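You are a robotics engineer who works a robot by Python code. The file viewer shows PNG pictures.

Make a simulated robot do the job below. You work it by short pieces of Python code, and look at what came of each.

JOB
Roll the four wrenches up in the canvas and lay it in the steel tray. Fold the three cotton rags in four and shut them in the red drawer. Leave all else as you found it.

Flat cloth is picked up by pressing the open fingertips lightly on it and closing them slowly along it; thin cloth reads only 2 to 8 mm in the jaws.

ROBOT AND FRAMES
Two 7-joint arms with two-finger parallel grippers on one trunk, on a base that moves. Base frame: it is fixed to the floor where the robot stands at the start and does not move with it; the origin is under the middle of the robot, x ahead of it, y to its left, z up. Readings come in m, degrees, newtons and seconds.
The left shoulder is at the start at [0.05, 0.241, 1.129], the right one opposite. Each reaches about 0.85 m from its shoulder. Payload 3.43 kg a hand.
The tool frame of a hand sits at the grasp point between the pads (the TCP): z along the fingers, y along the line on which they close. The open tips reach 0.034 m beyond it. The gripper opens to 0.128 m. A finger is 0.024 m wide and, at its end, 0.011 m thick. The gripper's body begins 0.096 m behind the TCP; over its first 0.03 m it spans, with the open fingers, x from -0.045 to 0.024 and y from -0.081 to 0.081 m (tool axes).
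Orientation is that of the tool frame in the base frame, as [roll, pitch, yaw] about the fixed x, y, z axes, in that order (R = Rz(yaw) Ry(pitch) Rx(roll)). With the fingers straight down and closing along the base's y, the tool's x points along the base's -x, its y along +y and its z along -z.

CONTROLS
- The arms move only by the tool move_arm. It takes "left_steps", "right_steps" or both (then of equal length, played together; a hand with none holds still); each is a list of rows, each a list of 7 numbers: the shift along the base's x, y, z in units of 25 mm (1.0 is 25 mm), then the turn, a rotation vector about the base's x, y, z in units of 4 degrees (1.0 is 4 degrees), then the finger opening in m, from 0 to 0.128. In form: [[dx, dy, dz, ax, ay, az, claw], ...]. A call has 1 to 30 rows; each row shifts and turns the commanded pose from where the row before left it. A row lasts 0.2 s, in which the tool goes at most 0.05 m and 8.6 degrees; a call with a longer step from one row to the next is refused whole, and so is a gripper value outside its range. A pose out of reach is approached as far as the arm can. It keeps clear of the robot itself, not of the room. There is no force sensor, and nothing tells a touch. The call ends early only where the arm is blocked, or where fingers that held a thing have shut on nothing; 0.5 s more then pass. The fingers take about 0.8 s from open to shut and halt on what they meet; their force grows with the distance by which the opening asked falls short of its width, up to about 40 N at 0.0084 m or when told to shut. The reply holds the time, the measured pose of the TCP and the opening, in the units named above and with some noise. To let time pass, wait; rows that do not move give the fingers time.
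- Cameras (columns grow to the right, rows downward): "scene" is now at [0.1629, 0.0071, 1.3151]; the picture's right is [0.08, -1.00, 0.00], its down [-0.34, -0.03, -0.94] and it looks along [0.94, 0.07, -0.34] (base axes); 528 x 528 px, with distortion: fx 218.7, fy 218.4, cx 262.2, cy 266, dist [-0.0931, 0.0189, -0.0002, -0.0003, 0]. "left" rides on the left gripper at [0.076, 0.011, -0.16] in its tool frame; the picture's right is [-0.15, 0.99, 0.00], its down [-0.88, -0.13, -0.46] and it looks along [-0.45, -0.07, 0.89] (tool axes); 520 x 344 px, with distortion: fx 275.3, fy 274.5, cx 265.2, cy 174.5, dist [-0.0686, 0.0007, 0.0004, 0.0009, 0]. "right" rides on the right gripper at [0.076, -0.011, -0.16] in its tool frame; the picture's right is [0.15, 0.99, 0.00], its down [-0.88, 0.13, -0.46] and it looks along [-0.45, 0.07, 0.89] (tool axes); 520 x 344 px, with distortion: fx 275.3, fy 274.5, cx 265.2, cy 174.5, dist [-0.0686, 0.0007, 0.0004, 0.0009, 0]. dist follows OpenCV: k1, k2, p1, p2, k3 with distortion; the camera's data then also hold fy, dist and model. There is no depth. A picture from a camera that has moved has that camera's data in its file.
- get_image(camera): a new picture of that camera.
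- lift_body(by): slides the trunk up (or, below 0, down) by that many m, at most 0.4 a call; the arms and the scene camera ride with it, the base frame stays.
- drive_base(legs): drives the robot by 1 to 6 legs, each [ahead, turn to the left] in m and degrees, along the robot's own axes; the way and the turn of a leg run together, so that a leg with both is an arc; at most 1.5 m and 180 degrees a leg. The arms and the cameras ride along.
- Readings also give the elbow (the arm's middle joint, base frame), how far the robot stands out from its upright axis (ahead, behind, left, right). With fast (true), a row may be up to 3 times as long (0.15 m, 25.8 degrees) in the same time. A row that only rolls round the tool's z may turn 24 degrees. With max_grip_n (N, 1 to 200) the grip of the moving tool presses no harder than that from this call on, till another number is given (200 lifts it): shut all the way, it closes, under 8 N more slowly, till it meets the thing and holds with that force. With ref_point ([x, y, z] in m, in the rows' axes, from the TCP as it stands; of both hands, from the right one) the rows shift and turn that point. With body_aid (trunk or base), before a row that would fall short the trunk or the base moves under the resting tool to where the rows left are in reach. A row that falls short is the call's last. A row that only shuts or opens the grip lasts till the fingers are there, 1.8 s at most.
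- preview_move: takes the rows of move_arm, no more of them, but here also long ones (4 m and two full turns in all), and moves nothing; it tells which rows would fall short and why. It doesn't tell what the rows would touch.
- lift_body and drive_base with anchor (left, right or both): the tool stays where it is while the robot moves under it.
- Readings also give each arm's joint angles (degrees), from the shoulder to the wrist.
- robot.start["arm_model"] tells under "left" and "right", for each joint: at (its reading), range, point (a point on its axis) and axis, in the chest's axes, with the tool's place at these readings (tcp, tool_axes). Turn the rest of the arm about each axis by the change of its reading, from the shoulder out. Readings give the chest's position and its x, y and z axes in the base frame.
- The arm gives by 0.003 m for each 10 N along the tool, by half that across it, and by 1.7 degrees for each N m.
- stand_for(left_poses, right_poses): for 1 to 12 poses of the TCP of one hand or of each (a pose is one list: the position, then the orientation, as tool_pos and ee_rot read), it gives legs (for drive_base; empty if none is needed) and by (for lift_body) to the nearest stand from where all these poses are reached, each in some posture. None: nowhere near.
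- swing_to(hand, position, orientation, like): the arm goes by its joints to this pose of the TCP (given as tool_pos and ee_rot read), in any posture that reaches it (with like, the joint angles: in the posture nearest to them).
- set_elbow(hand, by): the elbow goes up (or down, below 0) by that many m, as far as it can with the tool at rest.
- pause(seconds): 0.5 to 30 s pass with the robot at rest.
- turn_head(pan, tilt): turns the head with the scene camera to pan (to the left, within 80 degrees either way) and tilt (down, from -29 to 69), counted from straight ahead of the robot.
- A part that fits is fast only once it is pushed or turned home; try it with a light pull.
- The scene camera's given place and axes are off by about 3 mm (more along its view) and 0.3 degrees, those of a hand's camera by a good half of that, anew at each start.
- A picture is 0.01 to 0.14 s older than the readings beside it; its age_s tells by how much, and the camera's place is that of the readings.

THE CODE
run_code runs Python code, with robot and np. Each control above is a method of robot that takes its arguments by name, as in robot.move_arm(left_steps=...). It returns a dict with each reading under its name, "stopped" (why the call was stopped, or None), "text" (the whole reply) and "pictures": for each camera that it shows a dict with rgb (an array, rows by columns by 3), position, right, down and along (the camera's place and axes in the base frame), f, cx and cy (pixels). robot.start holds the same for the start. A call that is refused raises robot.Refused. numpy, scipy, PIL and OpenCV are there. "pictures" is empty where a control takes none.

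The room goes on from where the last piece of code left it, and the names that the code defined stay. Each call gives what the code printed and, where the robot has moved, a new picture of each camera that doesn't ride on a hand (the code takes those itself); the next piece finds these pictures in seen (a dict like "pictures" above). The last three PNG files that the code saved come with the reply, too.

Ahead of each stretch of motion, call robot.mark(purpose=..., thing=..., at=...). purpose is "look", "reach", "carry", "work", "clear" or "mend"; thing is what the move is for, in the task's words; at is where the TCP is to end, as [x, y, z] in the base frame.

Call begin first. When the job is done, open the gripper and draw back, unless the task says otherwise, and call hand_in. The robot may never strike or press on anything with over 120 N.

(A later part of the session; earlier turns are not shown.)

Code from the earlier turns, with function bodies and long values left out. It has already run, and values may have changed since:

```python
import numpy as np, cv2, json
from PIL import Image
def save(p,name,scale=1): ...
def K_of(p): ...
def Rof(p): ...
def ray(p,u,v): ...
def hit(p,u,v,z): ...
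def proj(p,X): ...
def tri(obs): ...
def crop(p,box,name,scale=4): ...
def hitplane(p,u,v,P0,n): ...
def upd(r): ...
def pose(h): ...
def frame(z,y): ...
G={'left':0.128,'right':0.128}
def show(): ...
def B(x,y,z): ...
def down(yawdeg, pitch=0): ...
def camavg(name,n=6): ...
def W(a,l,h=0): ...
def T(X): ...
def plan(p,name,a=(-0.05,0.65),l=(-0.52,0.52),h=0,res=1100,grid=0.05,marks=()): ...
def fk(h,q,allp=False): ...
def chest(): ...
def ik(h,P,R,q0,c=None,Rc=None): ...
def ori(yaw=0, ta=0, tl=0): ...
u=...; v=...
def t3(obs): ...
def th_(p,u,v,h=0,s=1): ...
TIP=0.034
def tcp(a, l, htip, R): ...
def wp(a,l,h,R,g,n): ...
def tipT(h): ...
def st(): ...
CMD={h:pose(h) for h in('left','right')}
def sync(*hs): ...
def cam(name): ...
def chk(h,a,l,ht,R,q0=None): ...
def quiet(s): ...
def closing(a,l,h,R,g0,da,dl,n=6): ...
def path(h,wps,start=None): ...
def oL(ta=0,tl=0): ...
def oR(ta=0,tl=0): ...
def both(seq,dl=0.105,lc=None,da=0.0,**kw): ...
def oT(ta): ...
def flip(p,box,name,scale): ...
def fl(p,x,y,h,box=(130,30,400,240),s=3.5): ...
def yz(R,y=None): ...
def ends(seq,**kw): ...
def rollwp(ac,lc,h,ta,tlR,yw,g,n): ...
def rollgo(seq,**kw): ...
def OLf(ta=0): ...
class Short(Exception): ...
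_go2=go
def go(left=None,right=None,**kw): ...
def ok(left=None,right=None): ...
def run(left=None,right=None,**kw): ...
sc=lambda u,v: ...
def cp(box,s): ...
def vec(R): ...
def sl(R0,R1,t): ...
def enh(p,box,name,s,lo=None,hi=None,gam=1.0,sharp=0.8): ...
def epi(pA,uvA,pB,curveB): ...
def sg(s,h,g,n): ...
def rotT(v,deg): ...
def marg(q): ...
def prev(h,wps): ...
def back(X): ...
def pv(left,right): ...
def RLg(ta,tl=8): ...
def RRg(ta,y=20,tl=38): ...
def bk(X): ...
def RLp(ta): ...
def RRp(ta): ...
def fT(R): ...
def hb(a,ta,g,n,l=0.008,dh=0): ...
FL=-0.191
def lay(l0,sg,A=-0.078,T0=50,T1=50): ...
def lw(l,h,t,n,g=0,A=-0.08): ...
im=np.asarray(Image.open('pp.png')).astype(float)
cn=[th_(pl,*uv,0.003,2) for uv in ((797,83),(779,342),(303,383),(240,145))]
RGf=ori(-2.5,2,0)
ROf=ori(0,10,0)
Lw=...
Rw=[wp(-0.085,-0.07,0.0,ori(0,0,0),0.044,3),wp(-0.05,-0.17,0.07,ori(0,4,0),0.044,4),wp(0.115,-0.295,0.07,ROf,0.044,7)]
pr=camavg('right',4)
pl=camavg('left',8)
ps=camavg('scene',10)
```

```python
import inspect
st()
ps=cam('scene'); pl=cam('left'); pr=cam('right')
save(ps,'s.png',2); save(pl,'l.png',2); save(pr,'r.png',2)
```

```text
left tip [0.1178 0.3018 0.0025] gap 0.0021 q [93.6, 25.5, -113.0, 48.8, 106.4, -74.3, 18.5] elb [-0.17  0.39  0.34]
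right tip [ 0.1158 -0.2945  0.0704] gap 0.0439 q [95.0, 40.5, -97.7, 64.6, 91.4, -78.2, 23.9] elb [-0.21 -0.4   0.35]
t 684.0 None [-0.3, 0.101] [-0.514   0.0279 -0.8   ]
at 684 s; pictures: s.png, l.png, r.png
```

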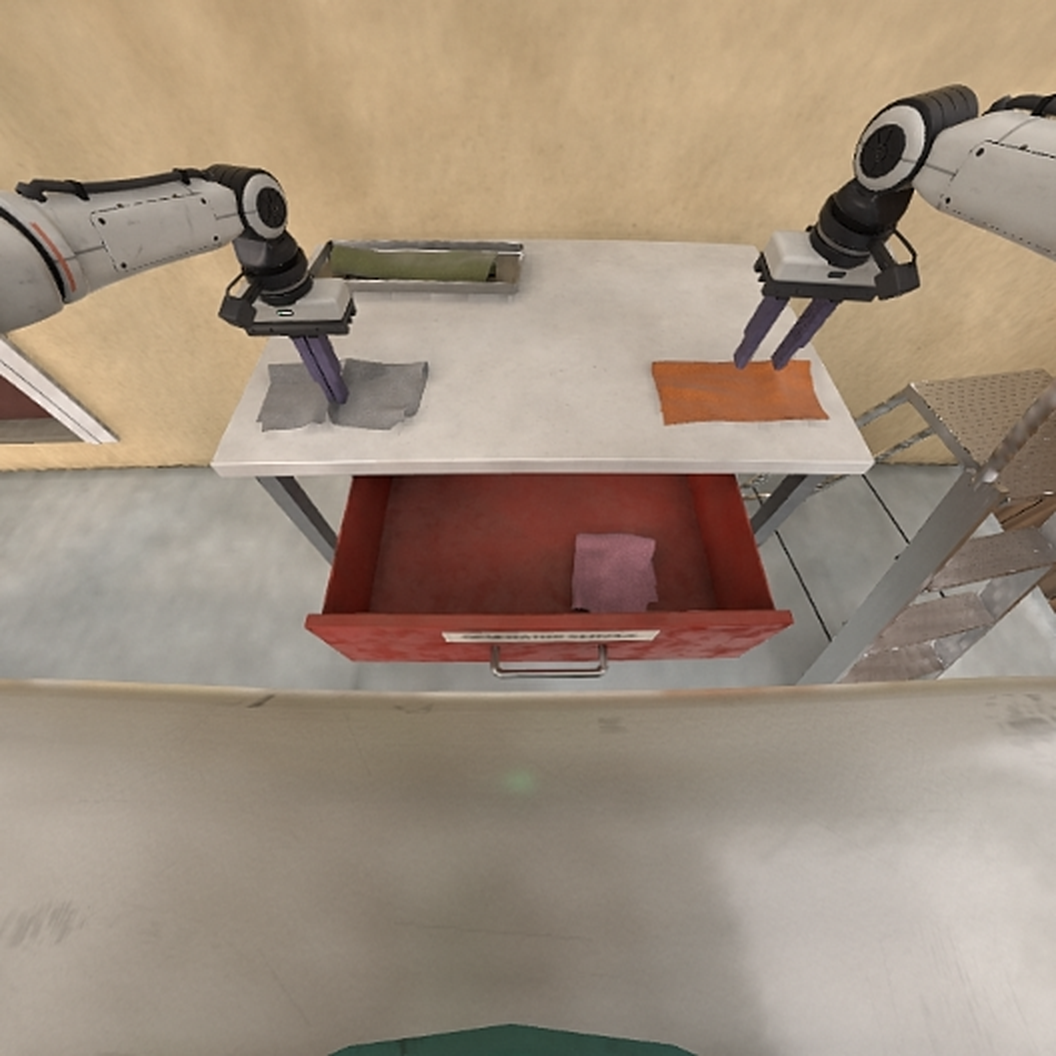

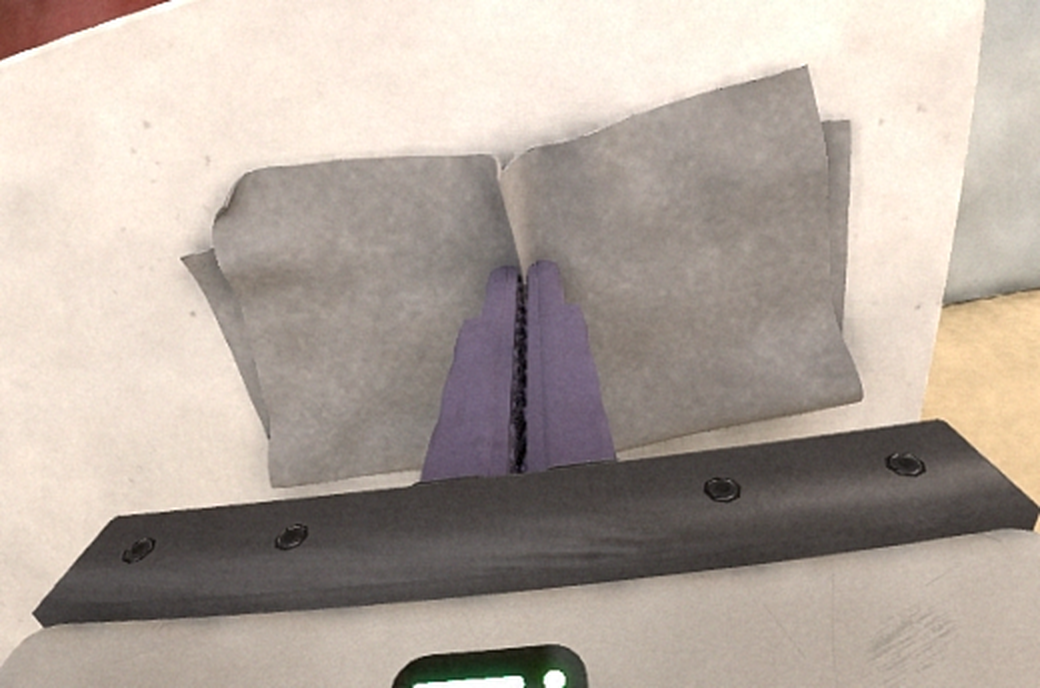

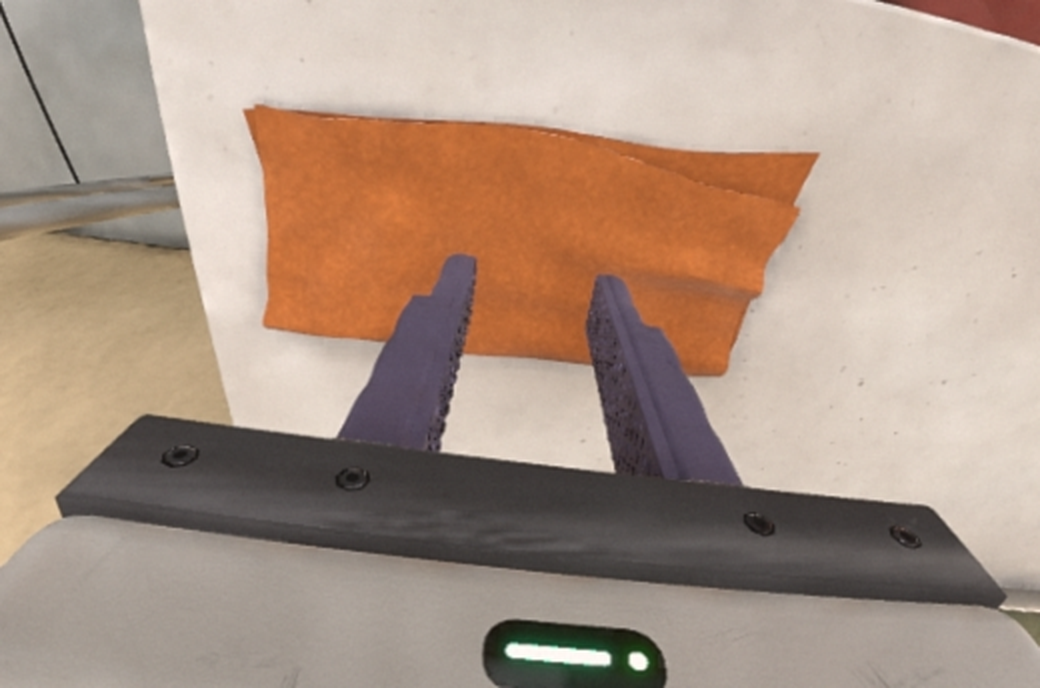

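```python
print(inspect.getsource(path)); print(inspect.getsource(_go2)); 
P,R=CMD['left']; print('cmd tip',T(P+R.apply([0,0,TIP])), G)
psA=camavg('scene',6); plA=camavg('left',4)
plan(psA,'a.png',a=(0.0,0.26),l=(0.12,0.48),h=0.002,res=1000,grid=0.02)
plan(plA,'b.png',a=(0.0,0.26),l=(0.12,0.48),h=0.002,res=1000,grid=0.02)
u,v=proj(psA,W(0.12,0.30,0))[:2] if True else (0,0)
print(u,v)
enh(psA,(int(u)-55,int(v)-35,int(u)+60,int(v)+30),'c.png',9)
```

```text
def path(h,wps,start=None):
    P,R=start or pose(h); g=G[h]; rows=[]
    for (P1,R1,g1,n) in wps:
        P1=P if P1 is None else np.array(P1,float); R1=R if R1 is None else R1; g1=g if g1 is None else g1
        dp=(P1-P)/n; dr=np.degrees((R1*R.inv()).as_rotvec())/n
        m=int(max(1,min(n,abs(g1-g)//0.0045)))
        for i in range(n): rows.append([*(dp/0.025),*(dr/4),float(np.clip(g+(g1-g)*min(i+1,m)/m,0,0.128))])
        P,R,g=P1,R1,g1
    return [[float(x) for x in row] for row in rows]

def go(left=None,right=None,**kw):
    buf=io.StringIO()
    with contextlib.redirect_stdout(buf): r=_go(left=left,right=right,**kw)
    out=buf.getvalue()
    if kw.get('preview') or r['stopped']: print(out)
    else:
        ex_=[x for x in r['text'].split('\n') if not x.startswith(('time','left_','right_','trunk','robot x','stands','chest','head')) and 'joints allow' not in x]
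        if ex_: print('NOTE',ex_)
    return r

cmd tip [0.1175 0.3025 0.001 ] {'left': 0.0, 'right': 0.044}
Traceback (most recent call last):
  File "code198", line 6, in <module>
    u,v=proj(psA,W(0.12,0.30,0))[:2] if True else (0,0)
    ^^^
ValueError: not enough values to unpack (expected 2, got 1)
at 684 s; pictures: a.png, b.png
```

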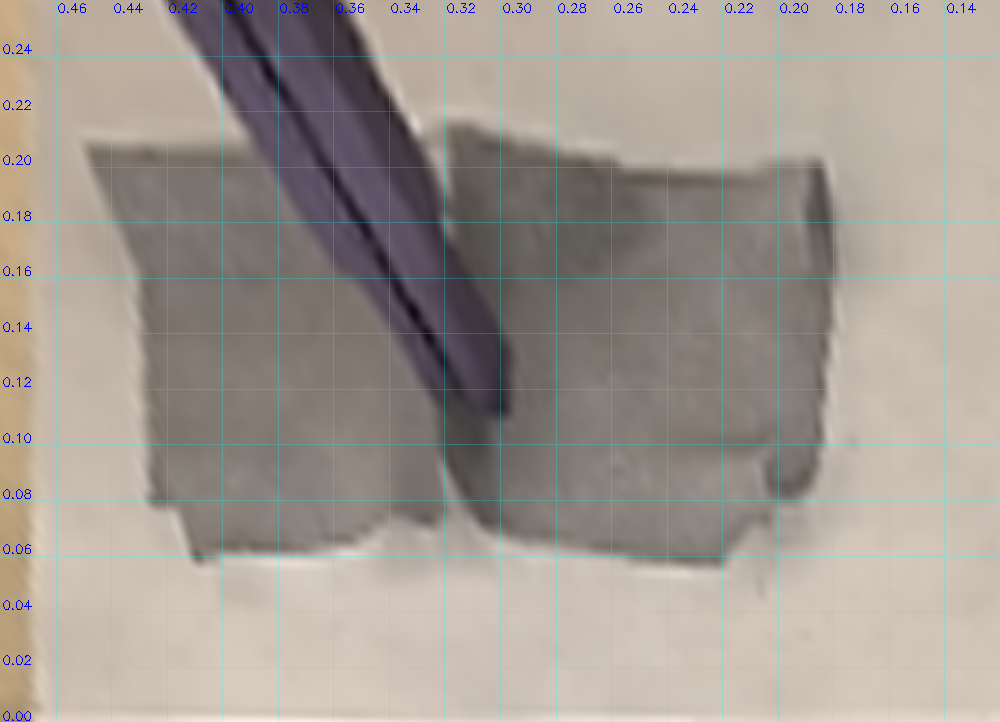

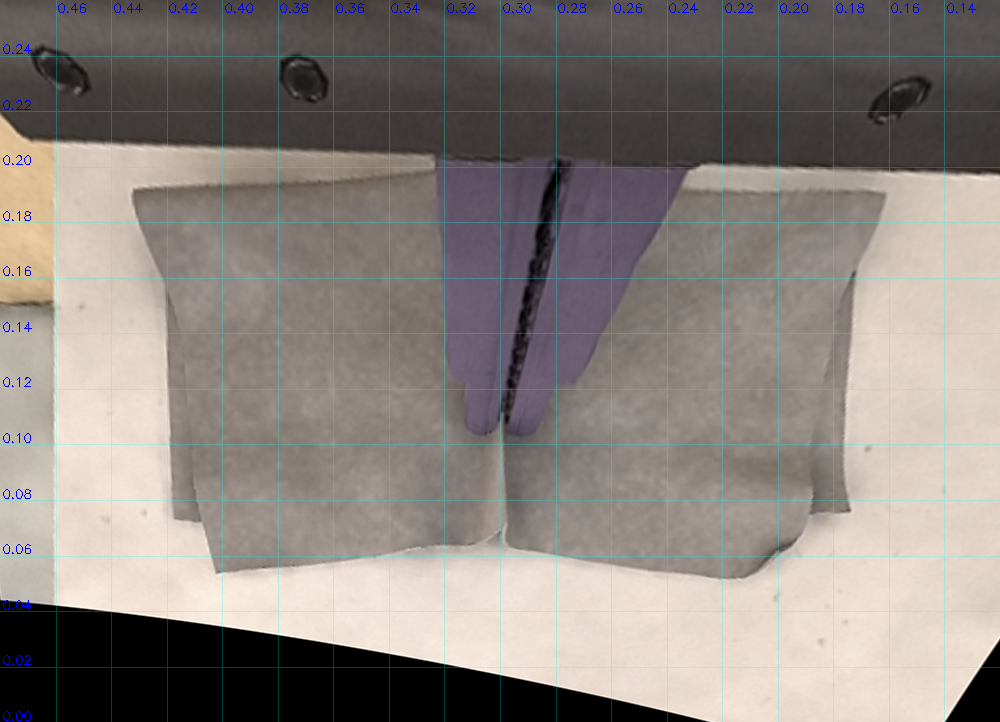

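```python
RN=ori(-1,11,0)
robot.mark(purpose='mend',thing='gray rag: take both layers at its folded edge',at=list(tcp(0.183,0.299,0.0025,RN)))
chk('left',0.183,0.299,0.002,RN)
w=[wp(0.1175,0.3025,0.0012,RGf,0.046,9),wp(0.1175,0.3025,0.0015,RGf,0.046,1),wp(0.125,0.302,0.016,sl(RGf,RN,0.3),0.05,2),wp(0.178,0.299,0.024,RN,0.05,3)]
run(left=w); st()
pl=cam('left'); ps=camavg('scene',4)
plan(ps,'a.png',a=(0.0,0.26),l=(0.12,0.48),h=0.002,res=1000,grid=0.02)
plan(pl,'b.png',a=(0.0,0.26),l=(0.12,0.48),h=0.002,res=1000,grid=0.02)
save(pl,'l.png',2)
```

```text
left (0.183, 0.299, 0.002) 0.0 0.0 [  90.   18. -112.   33.  106.  -68.   13.] [-0.16  0.35  0.32]
left tip [0.1788 0.2982 0.0243] gap 0.0496 q [92.4, 20.2, -109.6, 37.5, 103.6, -70.1, 15.3] elb [-0.16  0.36  0.33]
right tip [ 0.1161 -0.2942  0.0704] gap 0.0439 q [95.0, 40.5, -97.7, 64.6, 91.4, -78.2, 23.9] elb [-0.21 -0.4   0.35]
t 698.2 None [-0.3, 0.101] [-0.514   0.0279 -0.8   ]
at 698 s; pictures: scene, a.png, b.png, l.png
```

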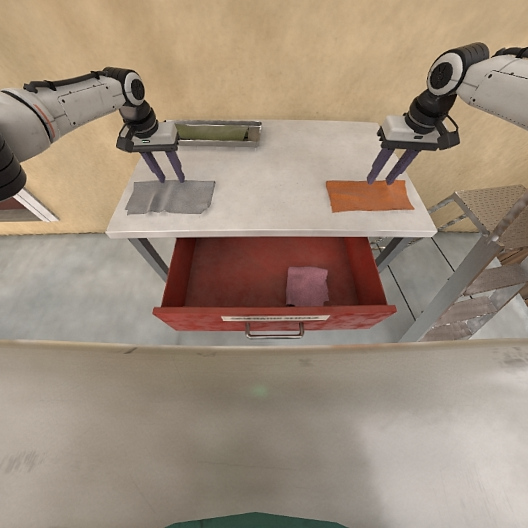

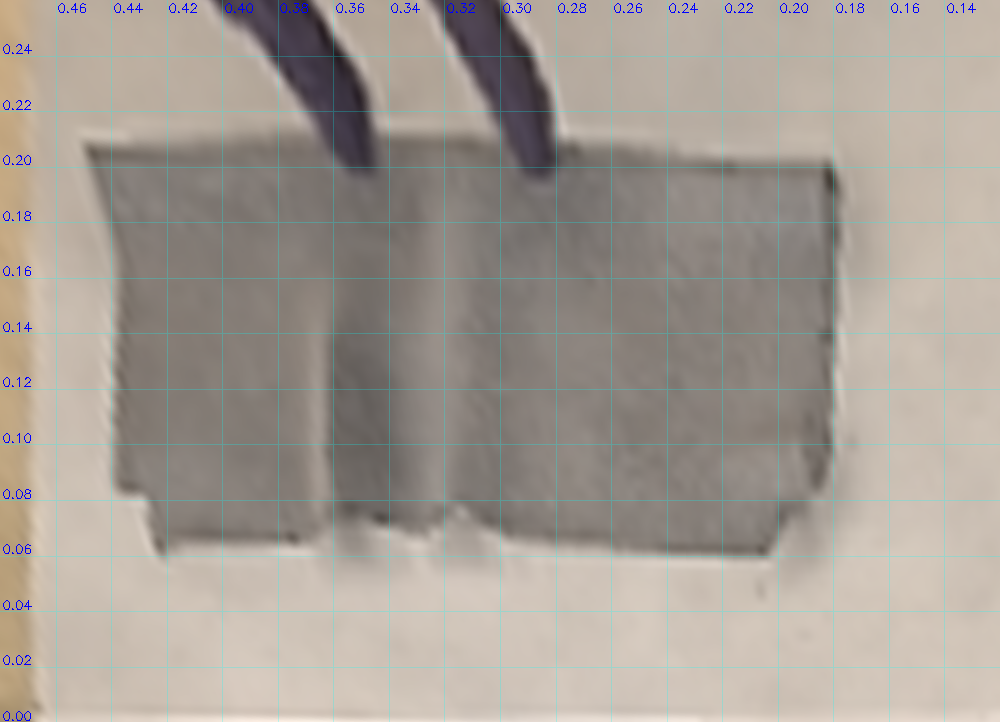

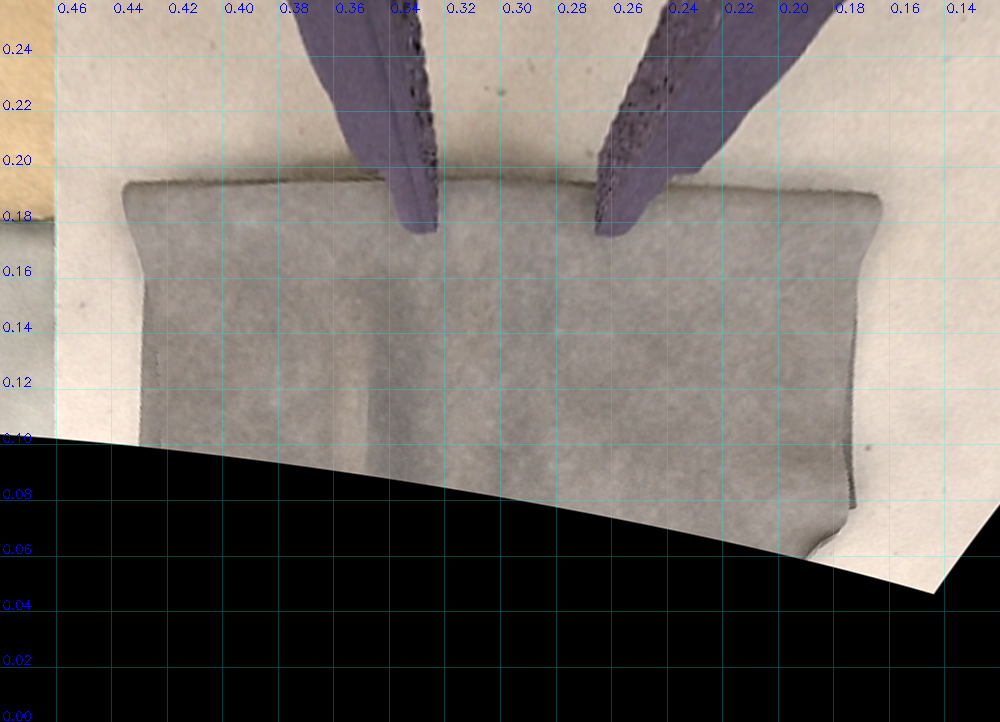

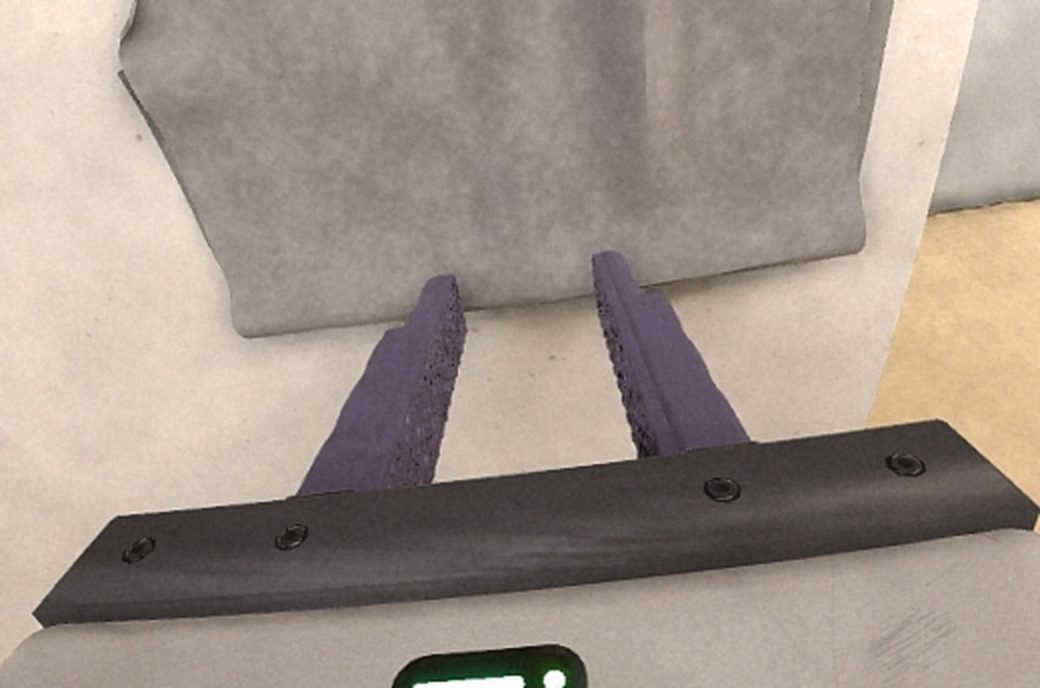

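```python
w=[wp(0.180,0.299,0.008,RN,0.05,2),wp(0.180,0.299,0.0028,RN,0.05,2),wp(0.180,0.299,0.0028,RN,0.05,1),wp(0.180,0.299,0.0028,RN,0.0,11),wp(0.180,0.299,0.0028,RN,0.0,1)]
run(left=w); st()
pl=cam('left'); ps=camavg('scene',4)
plan(ps,'a.png',a=(0.0,0.26),l=(0.12,0.48),h=0.002,res=1000,grid=0.02)
plan(pl,'b.png',a=(0.0,0.26),l=(0.12,0.48),h=0.002,res=1000,grid=0.02)
save(pl,'l.png',2)
```

```text
left tip [0.1811 0.298  0.0044] gap 0.0022 q [90.7, 19.1, -112.0, 35.5, 105.7, -67.3, 14.2] elb [-0.16  0.36  0.32]
right tip [ 0.1157 -0.2944  0.0704] gap 0.0439 q [94.8, 40.6, -97.5, 64.6, 91.3, -78.2, 23.9] elb [-0.21 -0.4   0.35]
t 703.0 None [-0.3, 0.101] [-0.514   0.0279 -0.8   ]
at 703 s; pictures: scene, a.png, b.png, l.png
```

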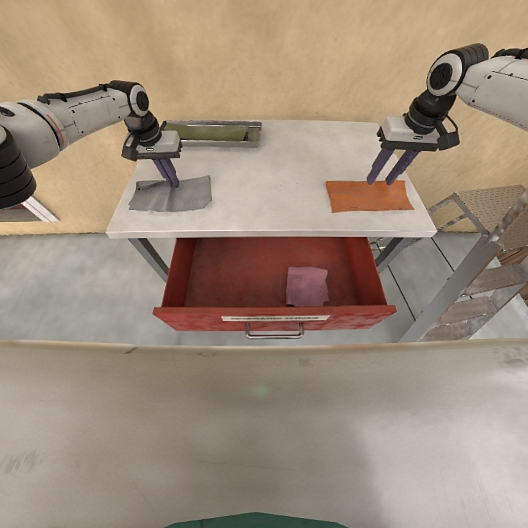

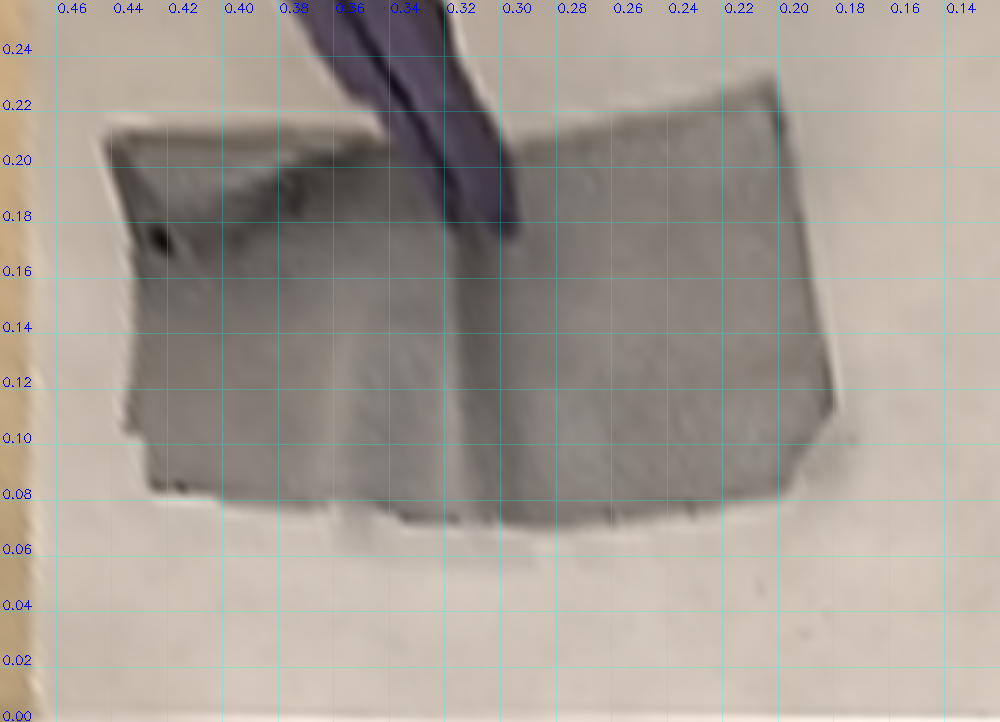

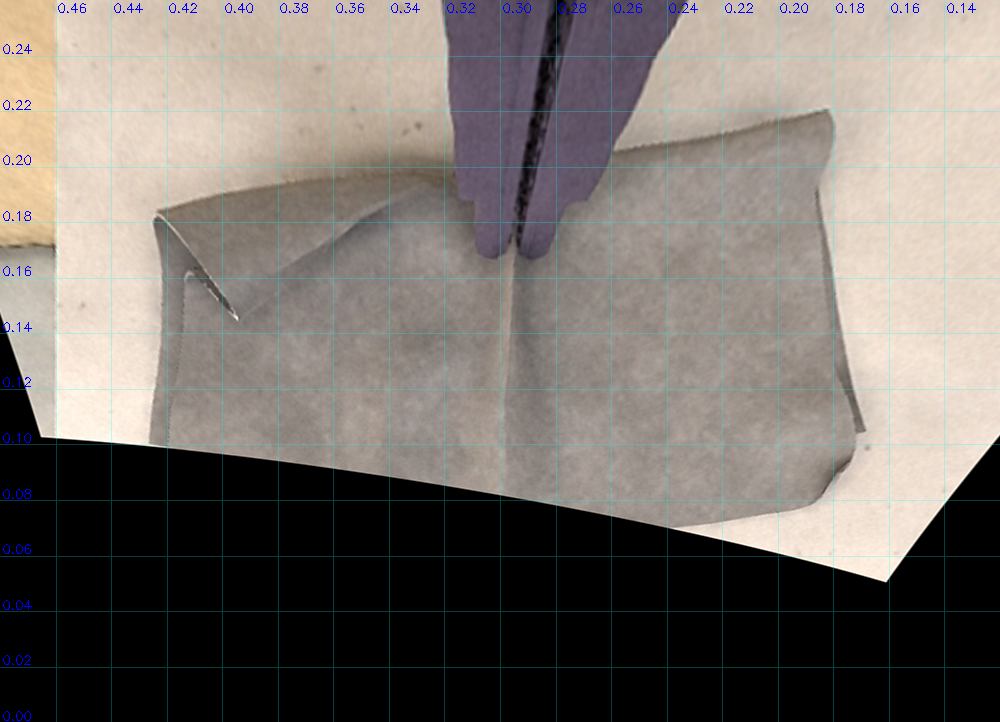

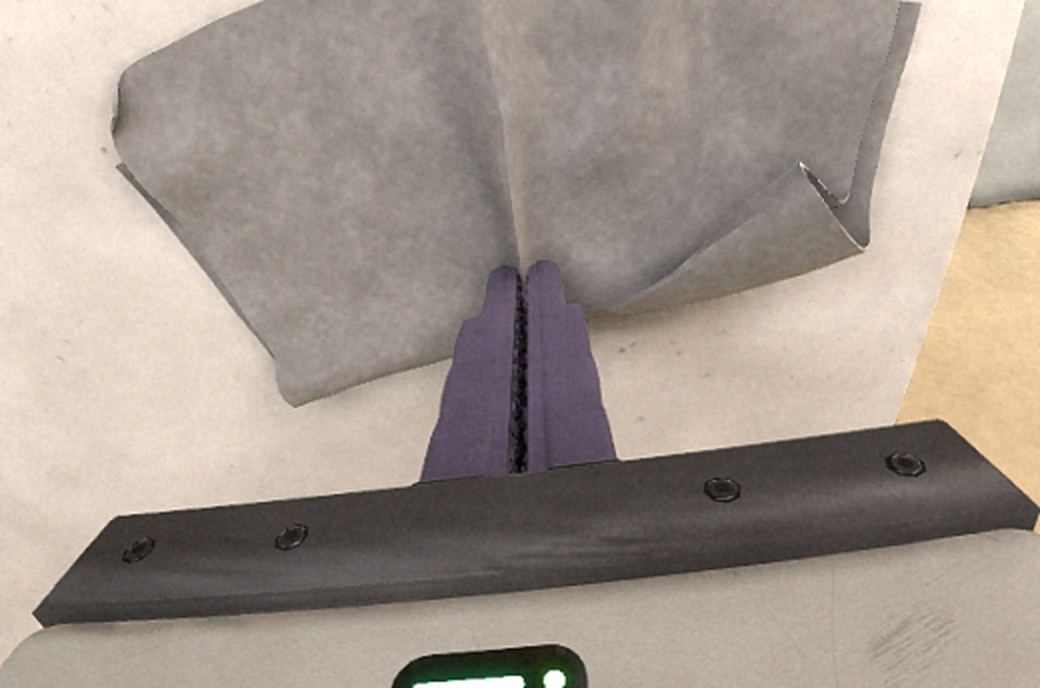

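```python
RN2=ori(-1,17,0)
chk('left',0.212,0.298,0.012,RN2)
w=[wp(0.186,0.299,0.011,sl(RN,RN2,0.2),0.0,2),wp(0.212,0.298,0.013,RN2,0.0,5)]
run(left=w); st()
pl=cam('left'); ps=camavg('scene',4)
plan(ps,'a.png',a=(0.03,0.29),l=(0.12,0.48),h=0.002,res=1000,grid=0.02)
plan(pl,'b.png',a=(0.03,0.29),l=(0.12,0.48),h=0.002,res=1000,grid=0.02)
save(pl,'l.png',2)
```

```text
left (0.212, 0.298, 0.012) 0.0 0.0 [  90.   17. -112.   32.  104.  -62.   14.] [-0.16  0.35  0.32]
left tip [0.2129 0.2977 0.0132] gap 0.0022 q [89.6, 16.6, -110.3, 29.9, 104.3, -63.5, 11.9] elb [-0.16  0.34  0.32]
right tip [ 0.116  -0.2943  0.0702] gap 0.0439 q [94.8, 40.6, -97.5, 64.7, 91.3, -78.2, 23.9] elb [-0.21 -0.4   0.35]
t 704.8 None [-0.3, 0.101] [-0.514   0.0279 -0.8   ]
at 705 s; pictures: scene, a.png, b.png, l.png
```

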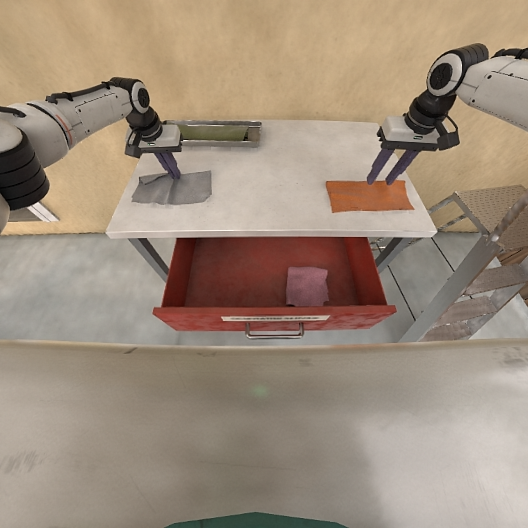

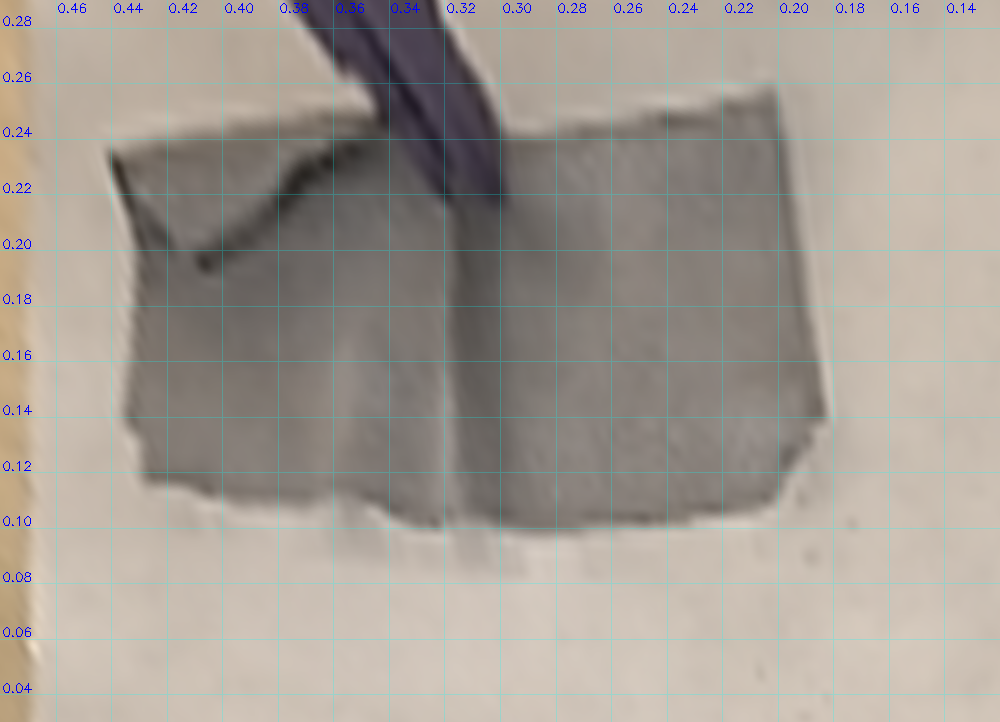

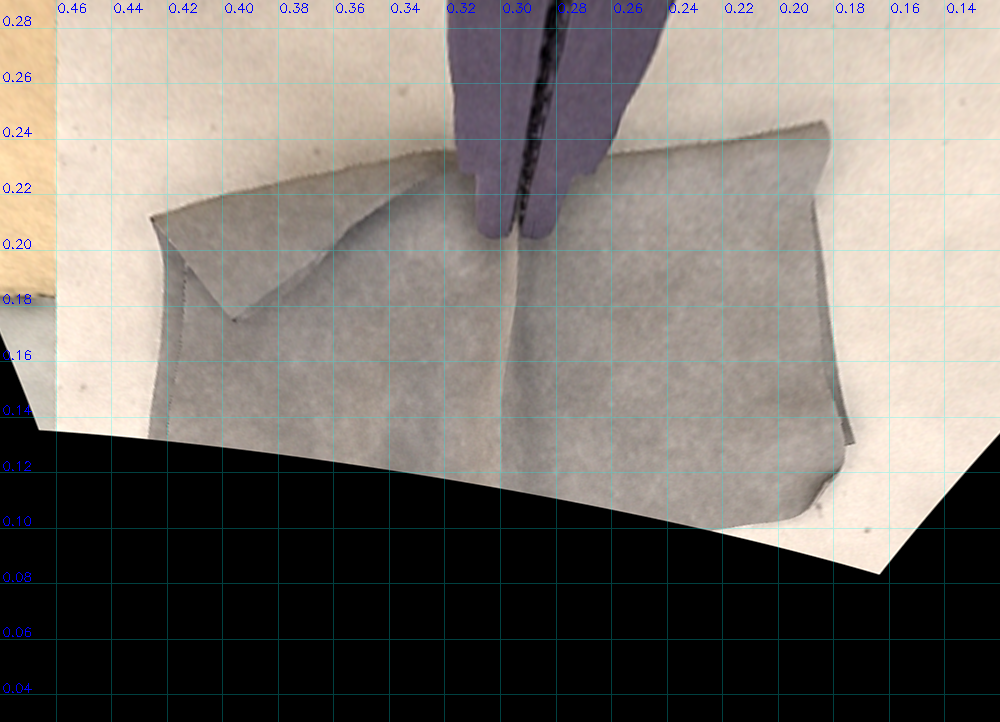

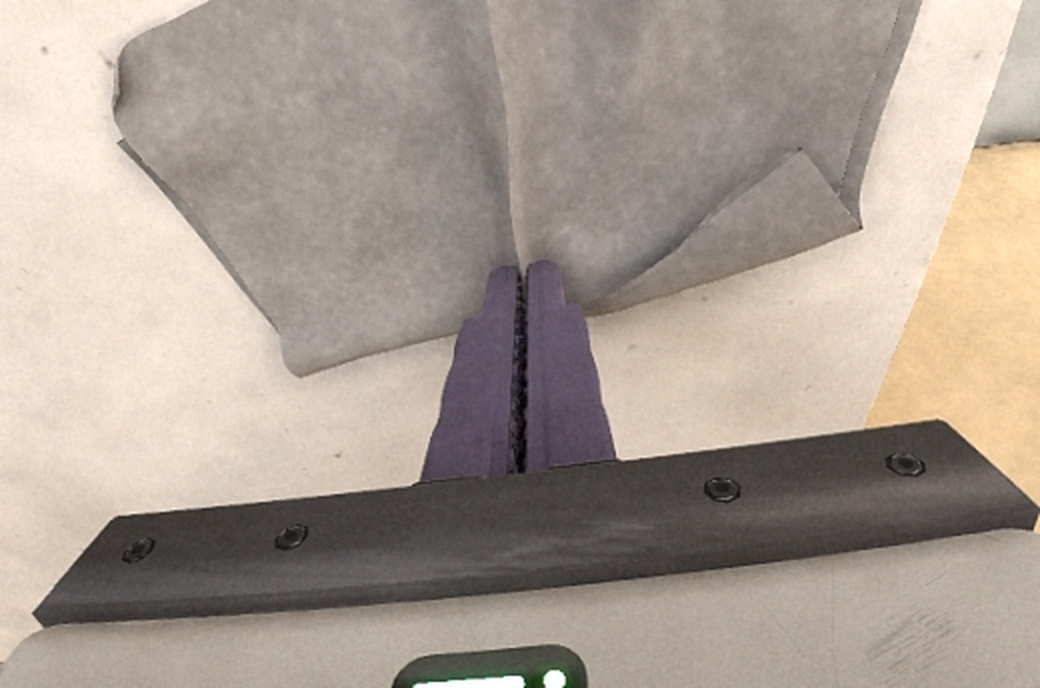

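```python
RC=ori(-1,7,0)
robot.mark(purpose='mend',thing='gray rag: pinch the middle of its two-layer ridge',at=list(tcp(0.162,0.299,0.002,RC)))
chk('left',0.162,0.299,0.002,RC)
w=[wp(0.212,0.298,0.011,RN2,0.040,4),wp(0.205,0.298,0.018,sl(RN2,RC,0.15),0.040,1),wp(0.163,0.299,0.020,RC,0.040,4)]
run(left=w); st()
pl=cam('left'); ps=camavg('scene',4)
plan(ps,'a.png',a=(0.03,0.29),l=(0.12,0.48),h=0.002,res=1000,grid=0.02)
plan(pl,'b.png',a=(0.03,0.29),l=(0.12,0.48),h=0.002,res=1000,grid=0.02)
save(pl,'l.png',2)
```

```text
left (0.162, 0.299, 0.002) 0.0 0.0 [  91.   19. -111.   36.  106.  -72.   14.] [-0.16  0.36  0.32]
left tip [0.1639 0.2988 0.0201] gap 0.0402 q [91.7, 19.0, -109.3, 34.7, 104.8, -74.2, 13.6] elb [-0.16  0.35  0.33]
right tip [ 0.116  -0.2943  0.0702] gap 0.0439 q [94.8, 40.6, -97.5, 64.6, 91.3, -78.2, 23.9] elb [-0.21 -0.4   0.35]
t 708.5 None [-0.3, 0.101] [-0.514   0.0279 -0.8   ]
at 708 s; pictures: scene, a.png, b.png, l.png
```

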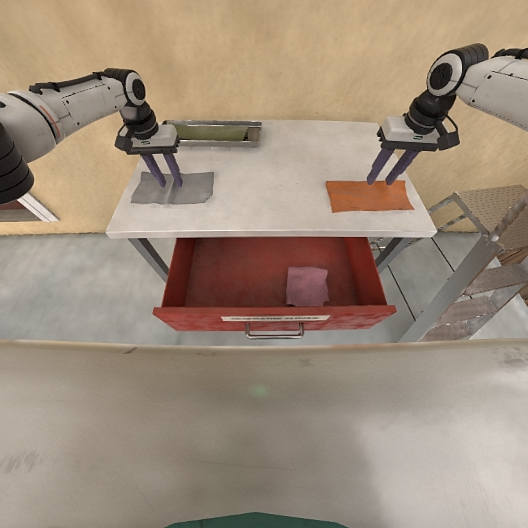

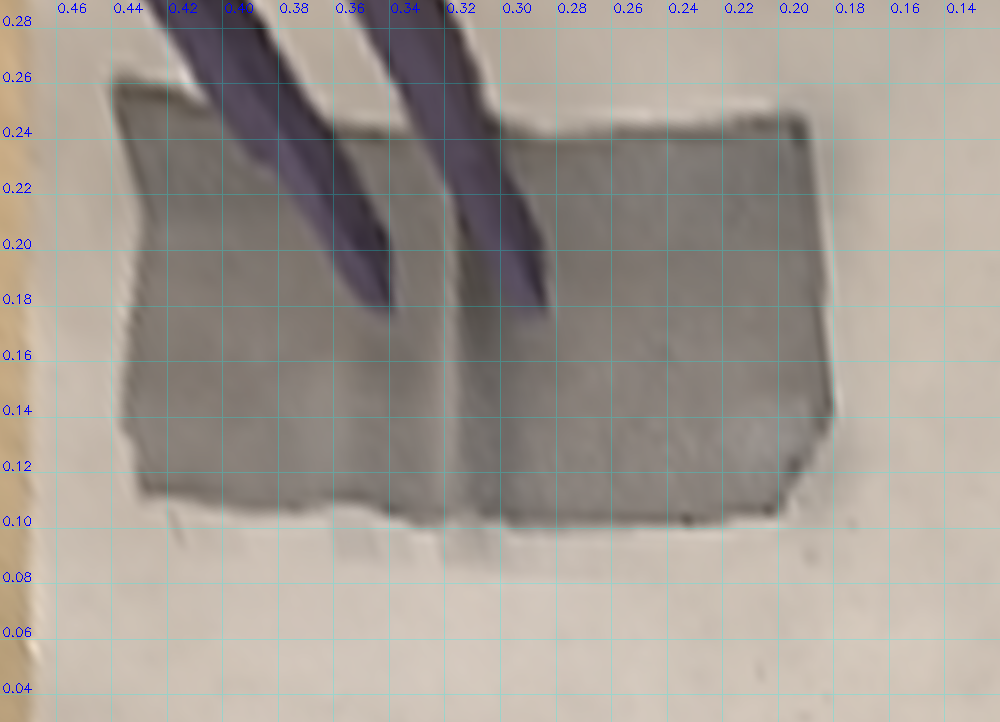

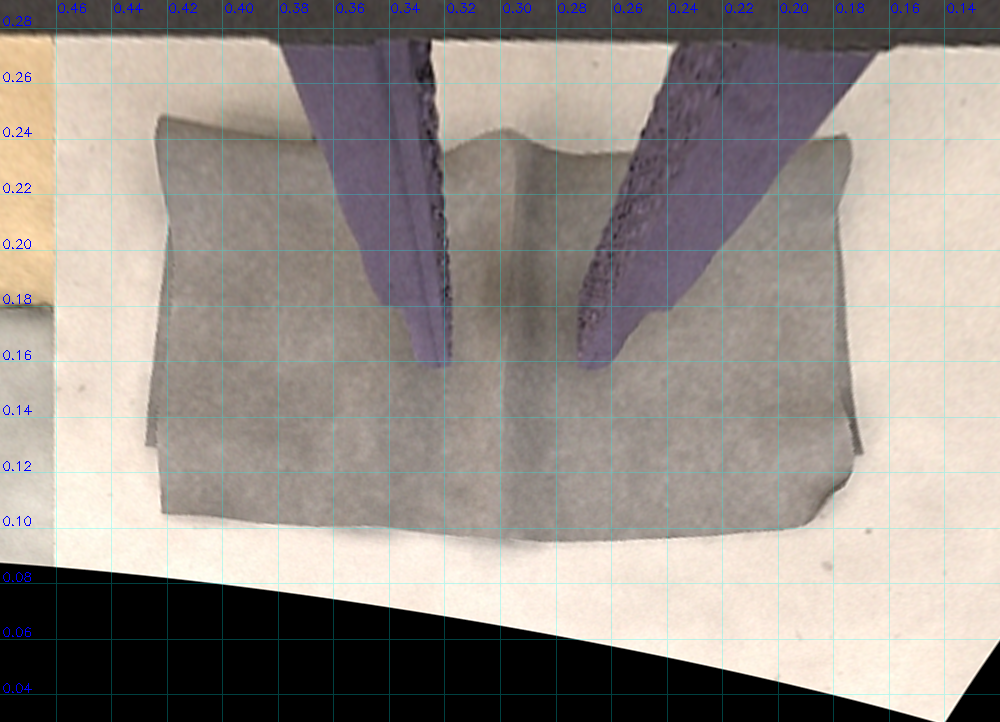

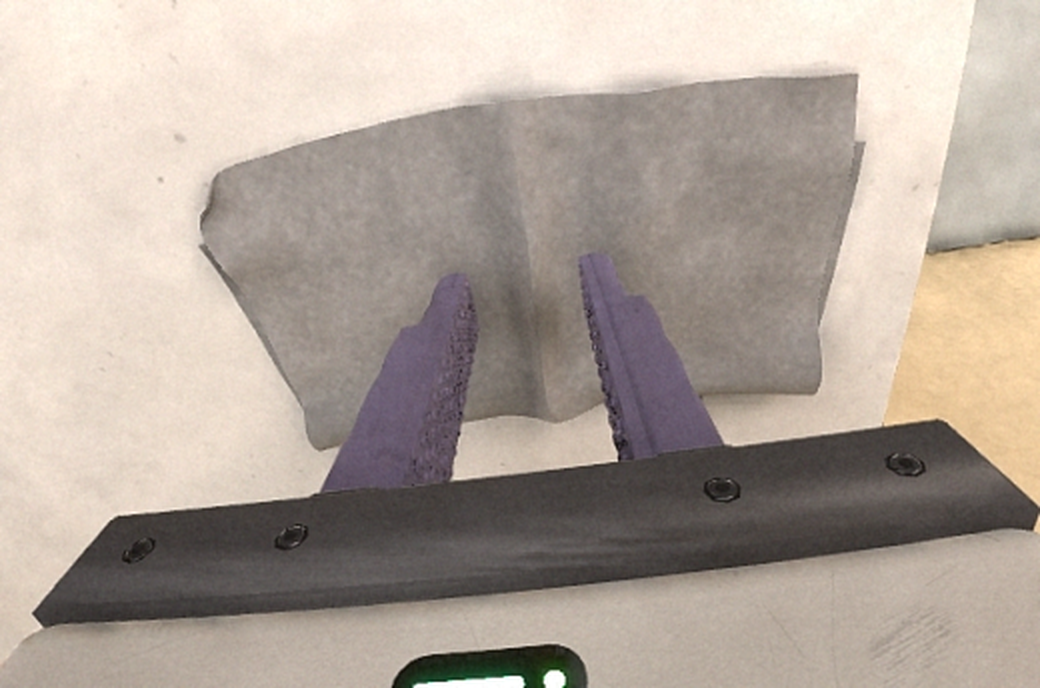

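```python
A0=0.170
w=[wp(A0,0.2985,0.007,RC,0.044,2),wp(A0,0.2985,0.0022,RC,0.044,2),wp(A0,0.2985,0.0022,RC,0.044,1),wp(A0,0.2985,0.0022,RC,0.0,10),wp(A0,0.2985,0.0022,RC,0.0,2)]
run(left=w); st()
pl=cam('left'); ps=camavg('scene',4)
plan(ps,'a.png',a=(0.03,0.29),l=(0.12,0.48),h=0.002,res=1000,grid=0.02)
plan(pl,'b.png',a=(0.03,0.29),l=(0.12,0.48),h=0.002,res=1000,grid=0.02)
save(pl,'l.png',2)
```

```text
left tip [0.1708 0.2981 0.0032] gap 0.0021 q [88.7, 15.4, -108.2, 27.3, 104.7, -73.7, 10.0] elb [-0.16  0.34  0.31]
right tip [ 0.1159 -0.2943  0.0704] gap 0.0439 q [94.8, 40.6, -97.5, 64.6, 91.3, -78.2, 23.9] elb [-0.21 -0.4   0.35]
t 713.1 None [-0.3, 0.101] [-0.514   0.0279 -0.8   ]
at 713 s; pictures: scene, a.png, b.png, l.png
```

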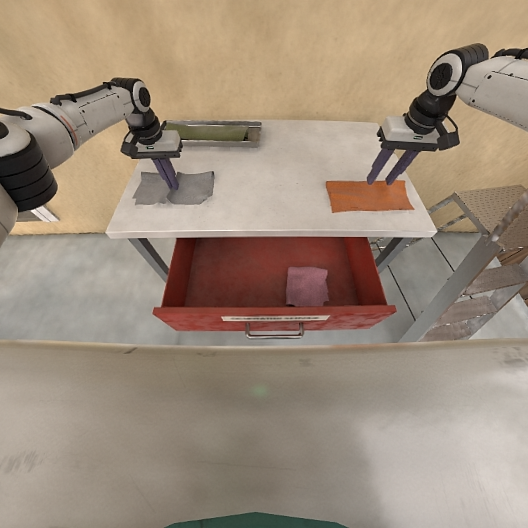

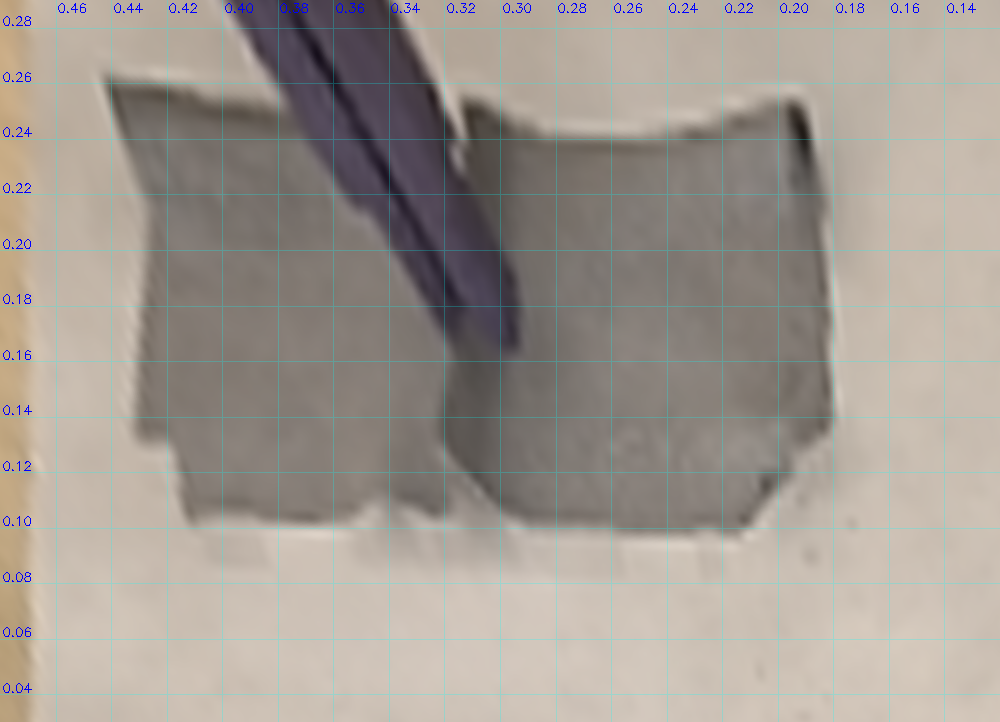

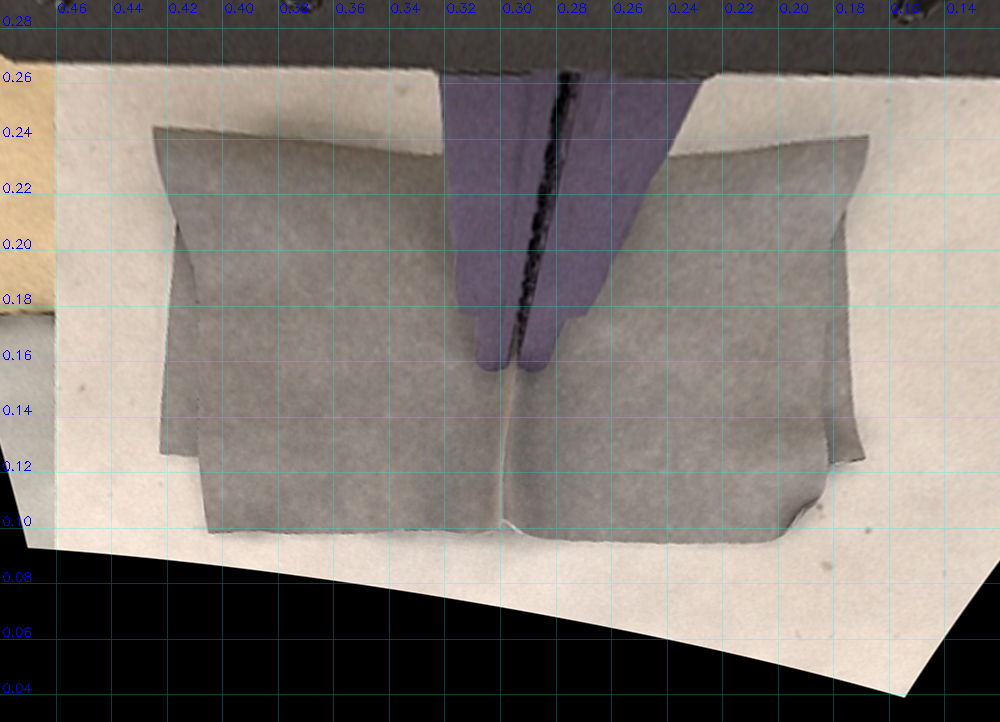

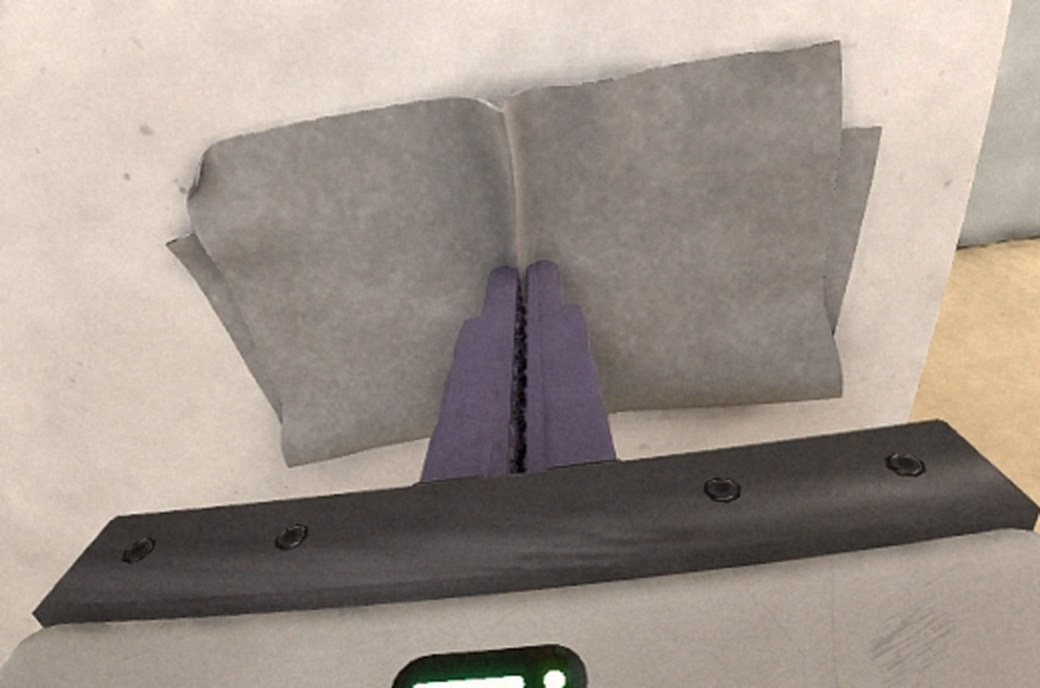

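```python
robot.mark(purpose='work',thing='gray rag: lift by its midline for the second fold',at=list(tcp(0.165,0.2985,0.04,RC)))
run(left=[wp(0.168,0.2985,0.04,RC,0.0,5)]); st()
pl=cam('left'); ps=camavg('scene',4)
plan(ps,'a.png',a=(0.03,0.29),l=(0.12,0.48),h=0.002,res=1000,grid=0.02)
plan(pl,'b.png',a=(0.03,0.29),l=(0.12,0.48),h=0.002,res=1000,grid=0.02)
save(pl,'l.png',2)
```

```text
left tip [0.1687 0.2978 0.0401] gap 0.0021 q [93.3, 17.3, -110.4, 31.7, 106.7, -76.0, 11.9] elb [-0.16  0.35  0.34]
right tip [ 0.116  -0.2943  0.0702] gap 0.0439 q [94.2, 40.6, -96.6, 64.7, 90.6, -78.5, 23.9] elb [-0.21 -0.4   0.35]
t 714.6 None [-0.3, 0.101] [-0.514   0.0279 -0.8   ]
at 715 s; pictures: scene, a.png, b.png, l.png
```

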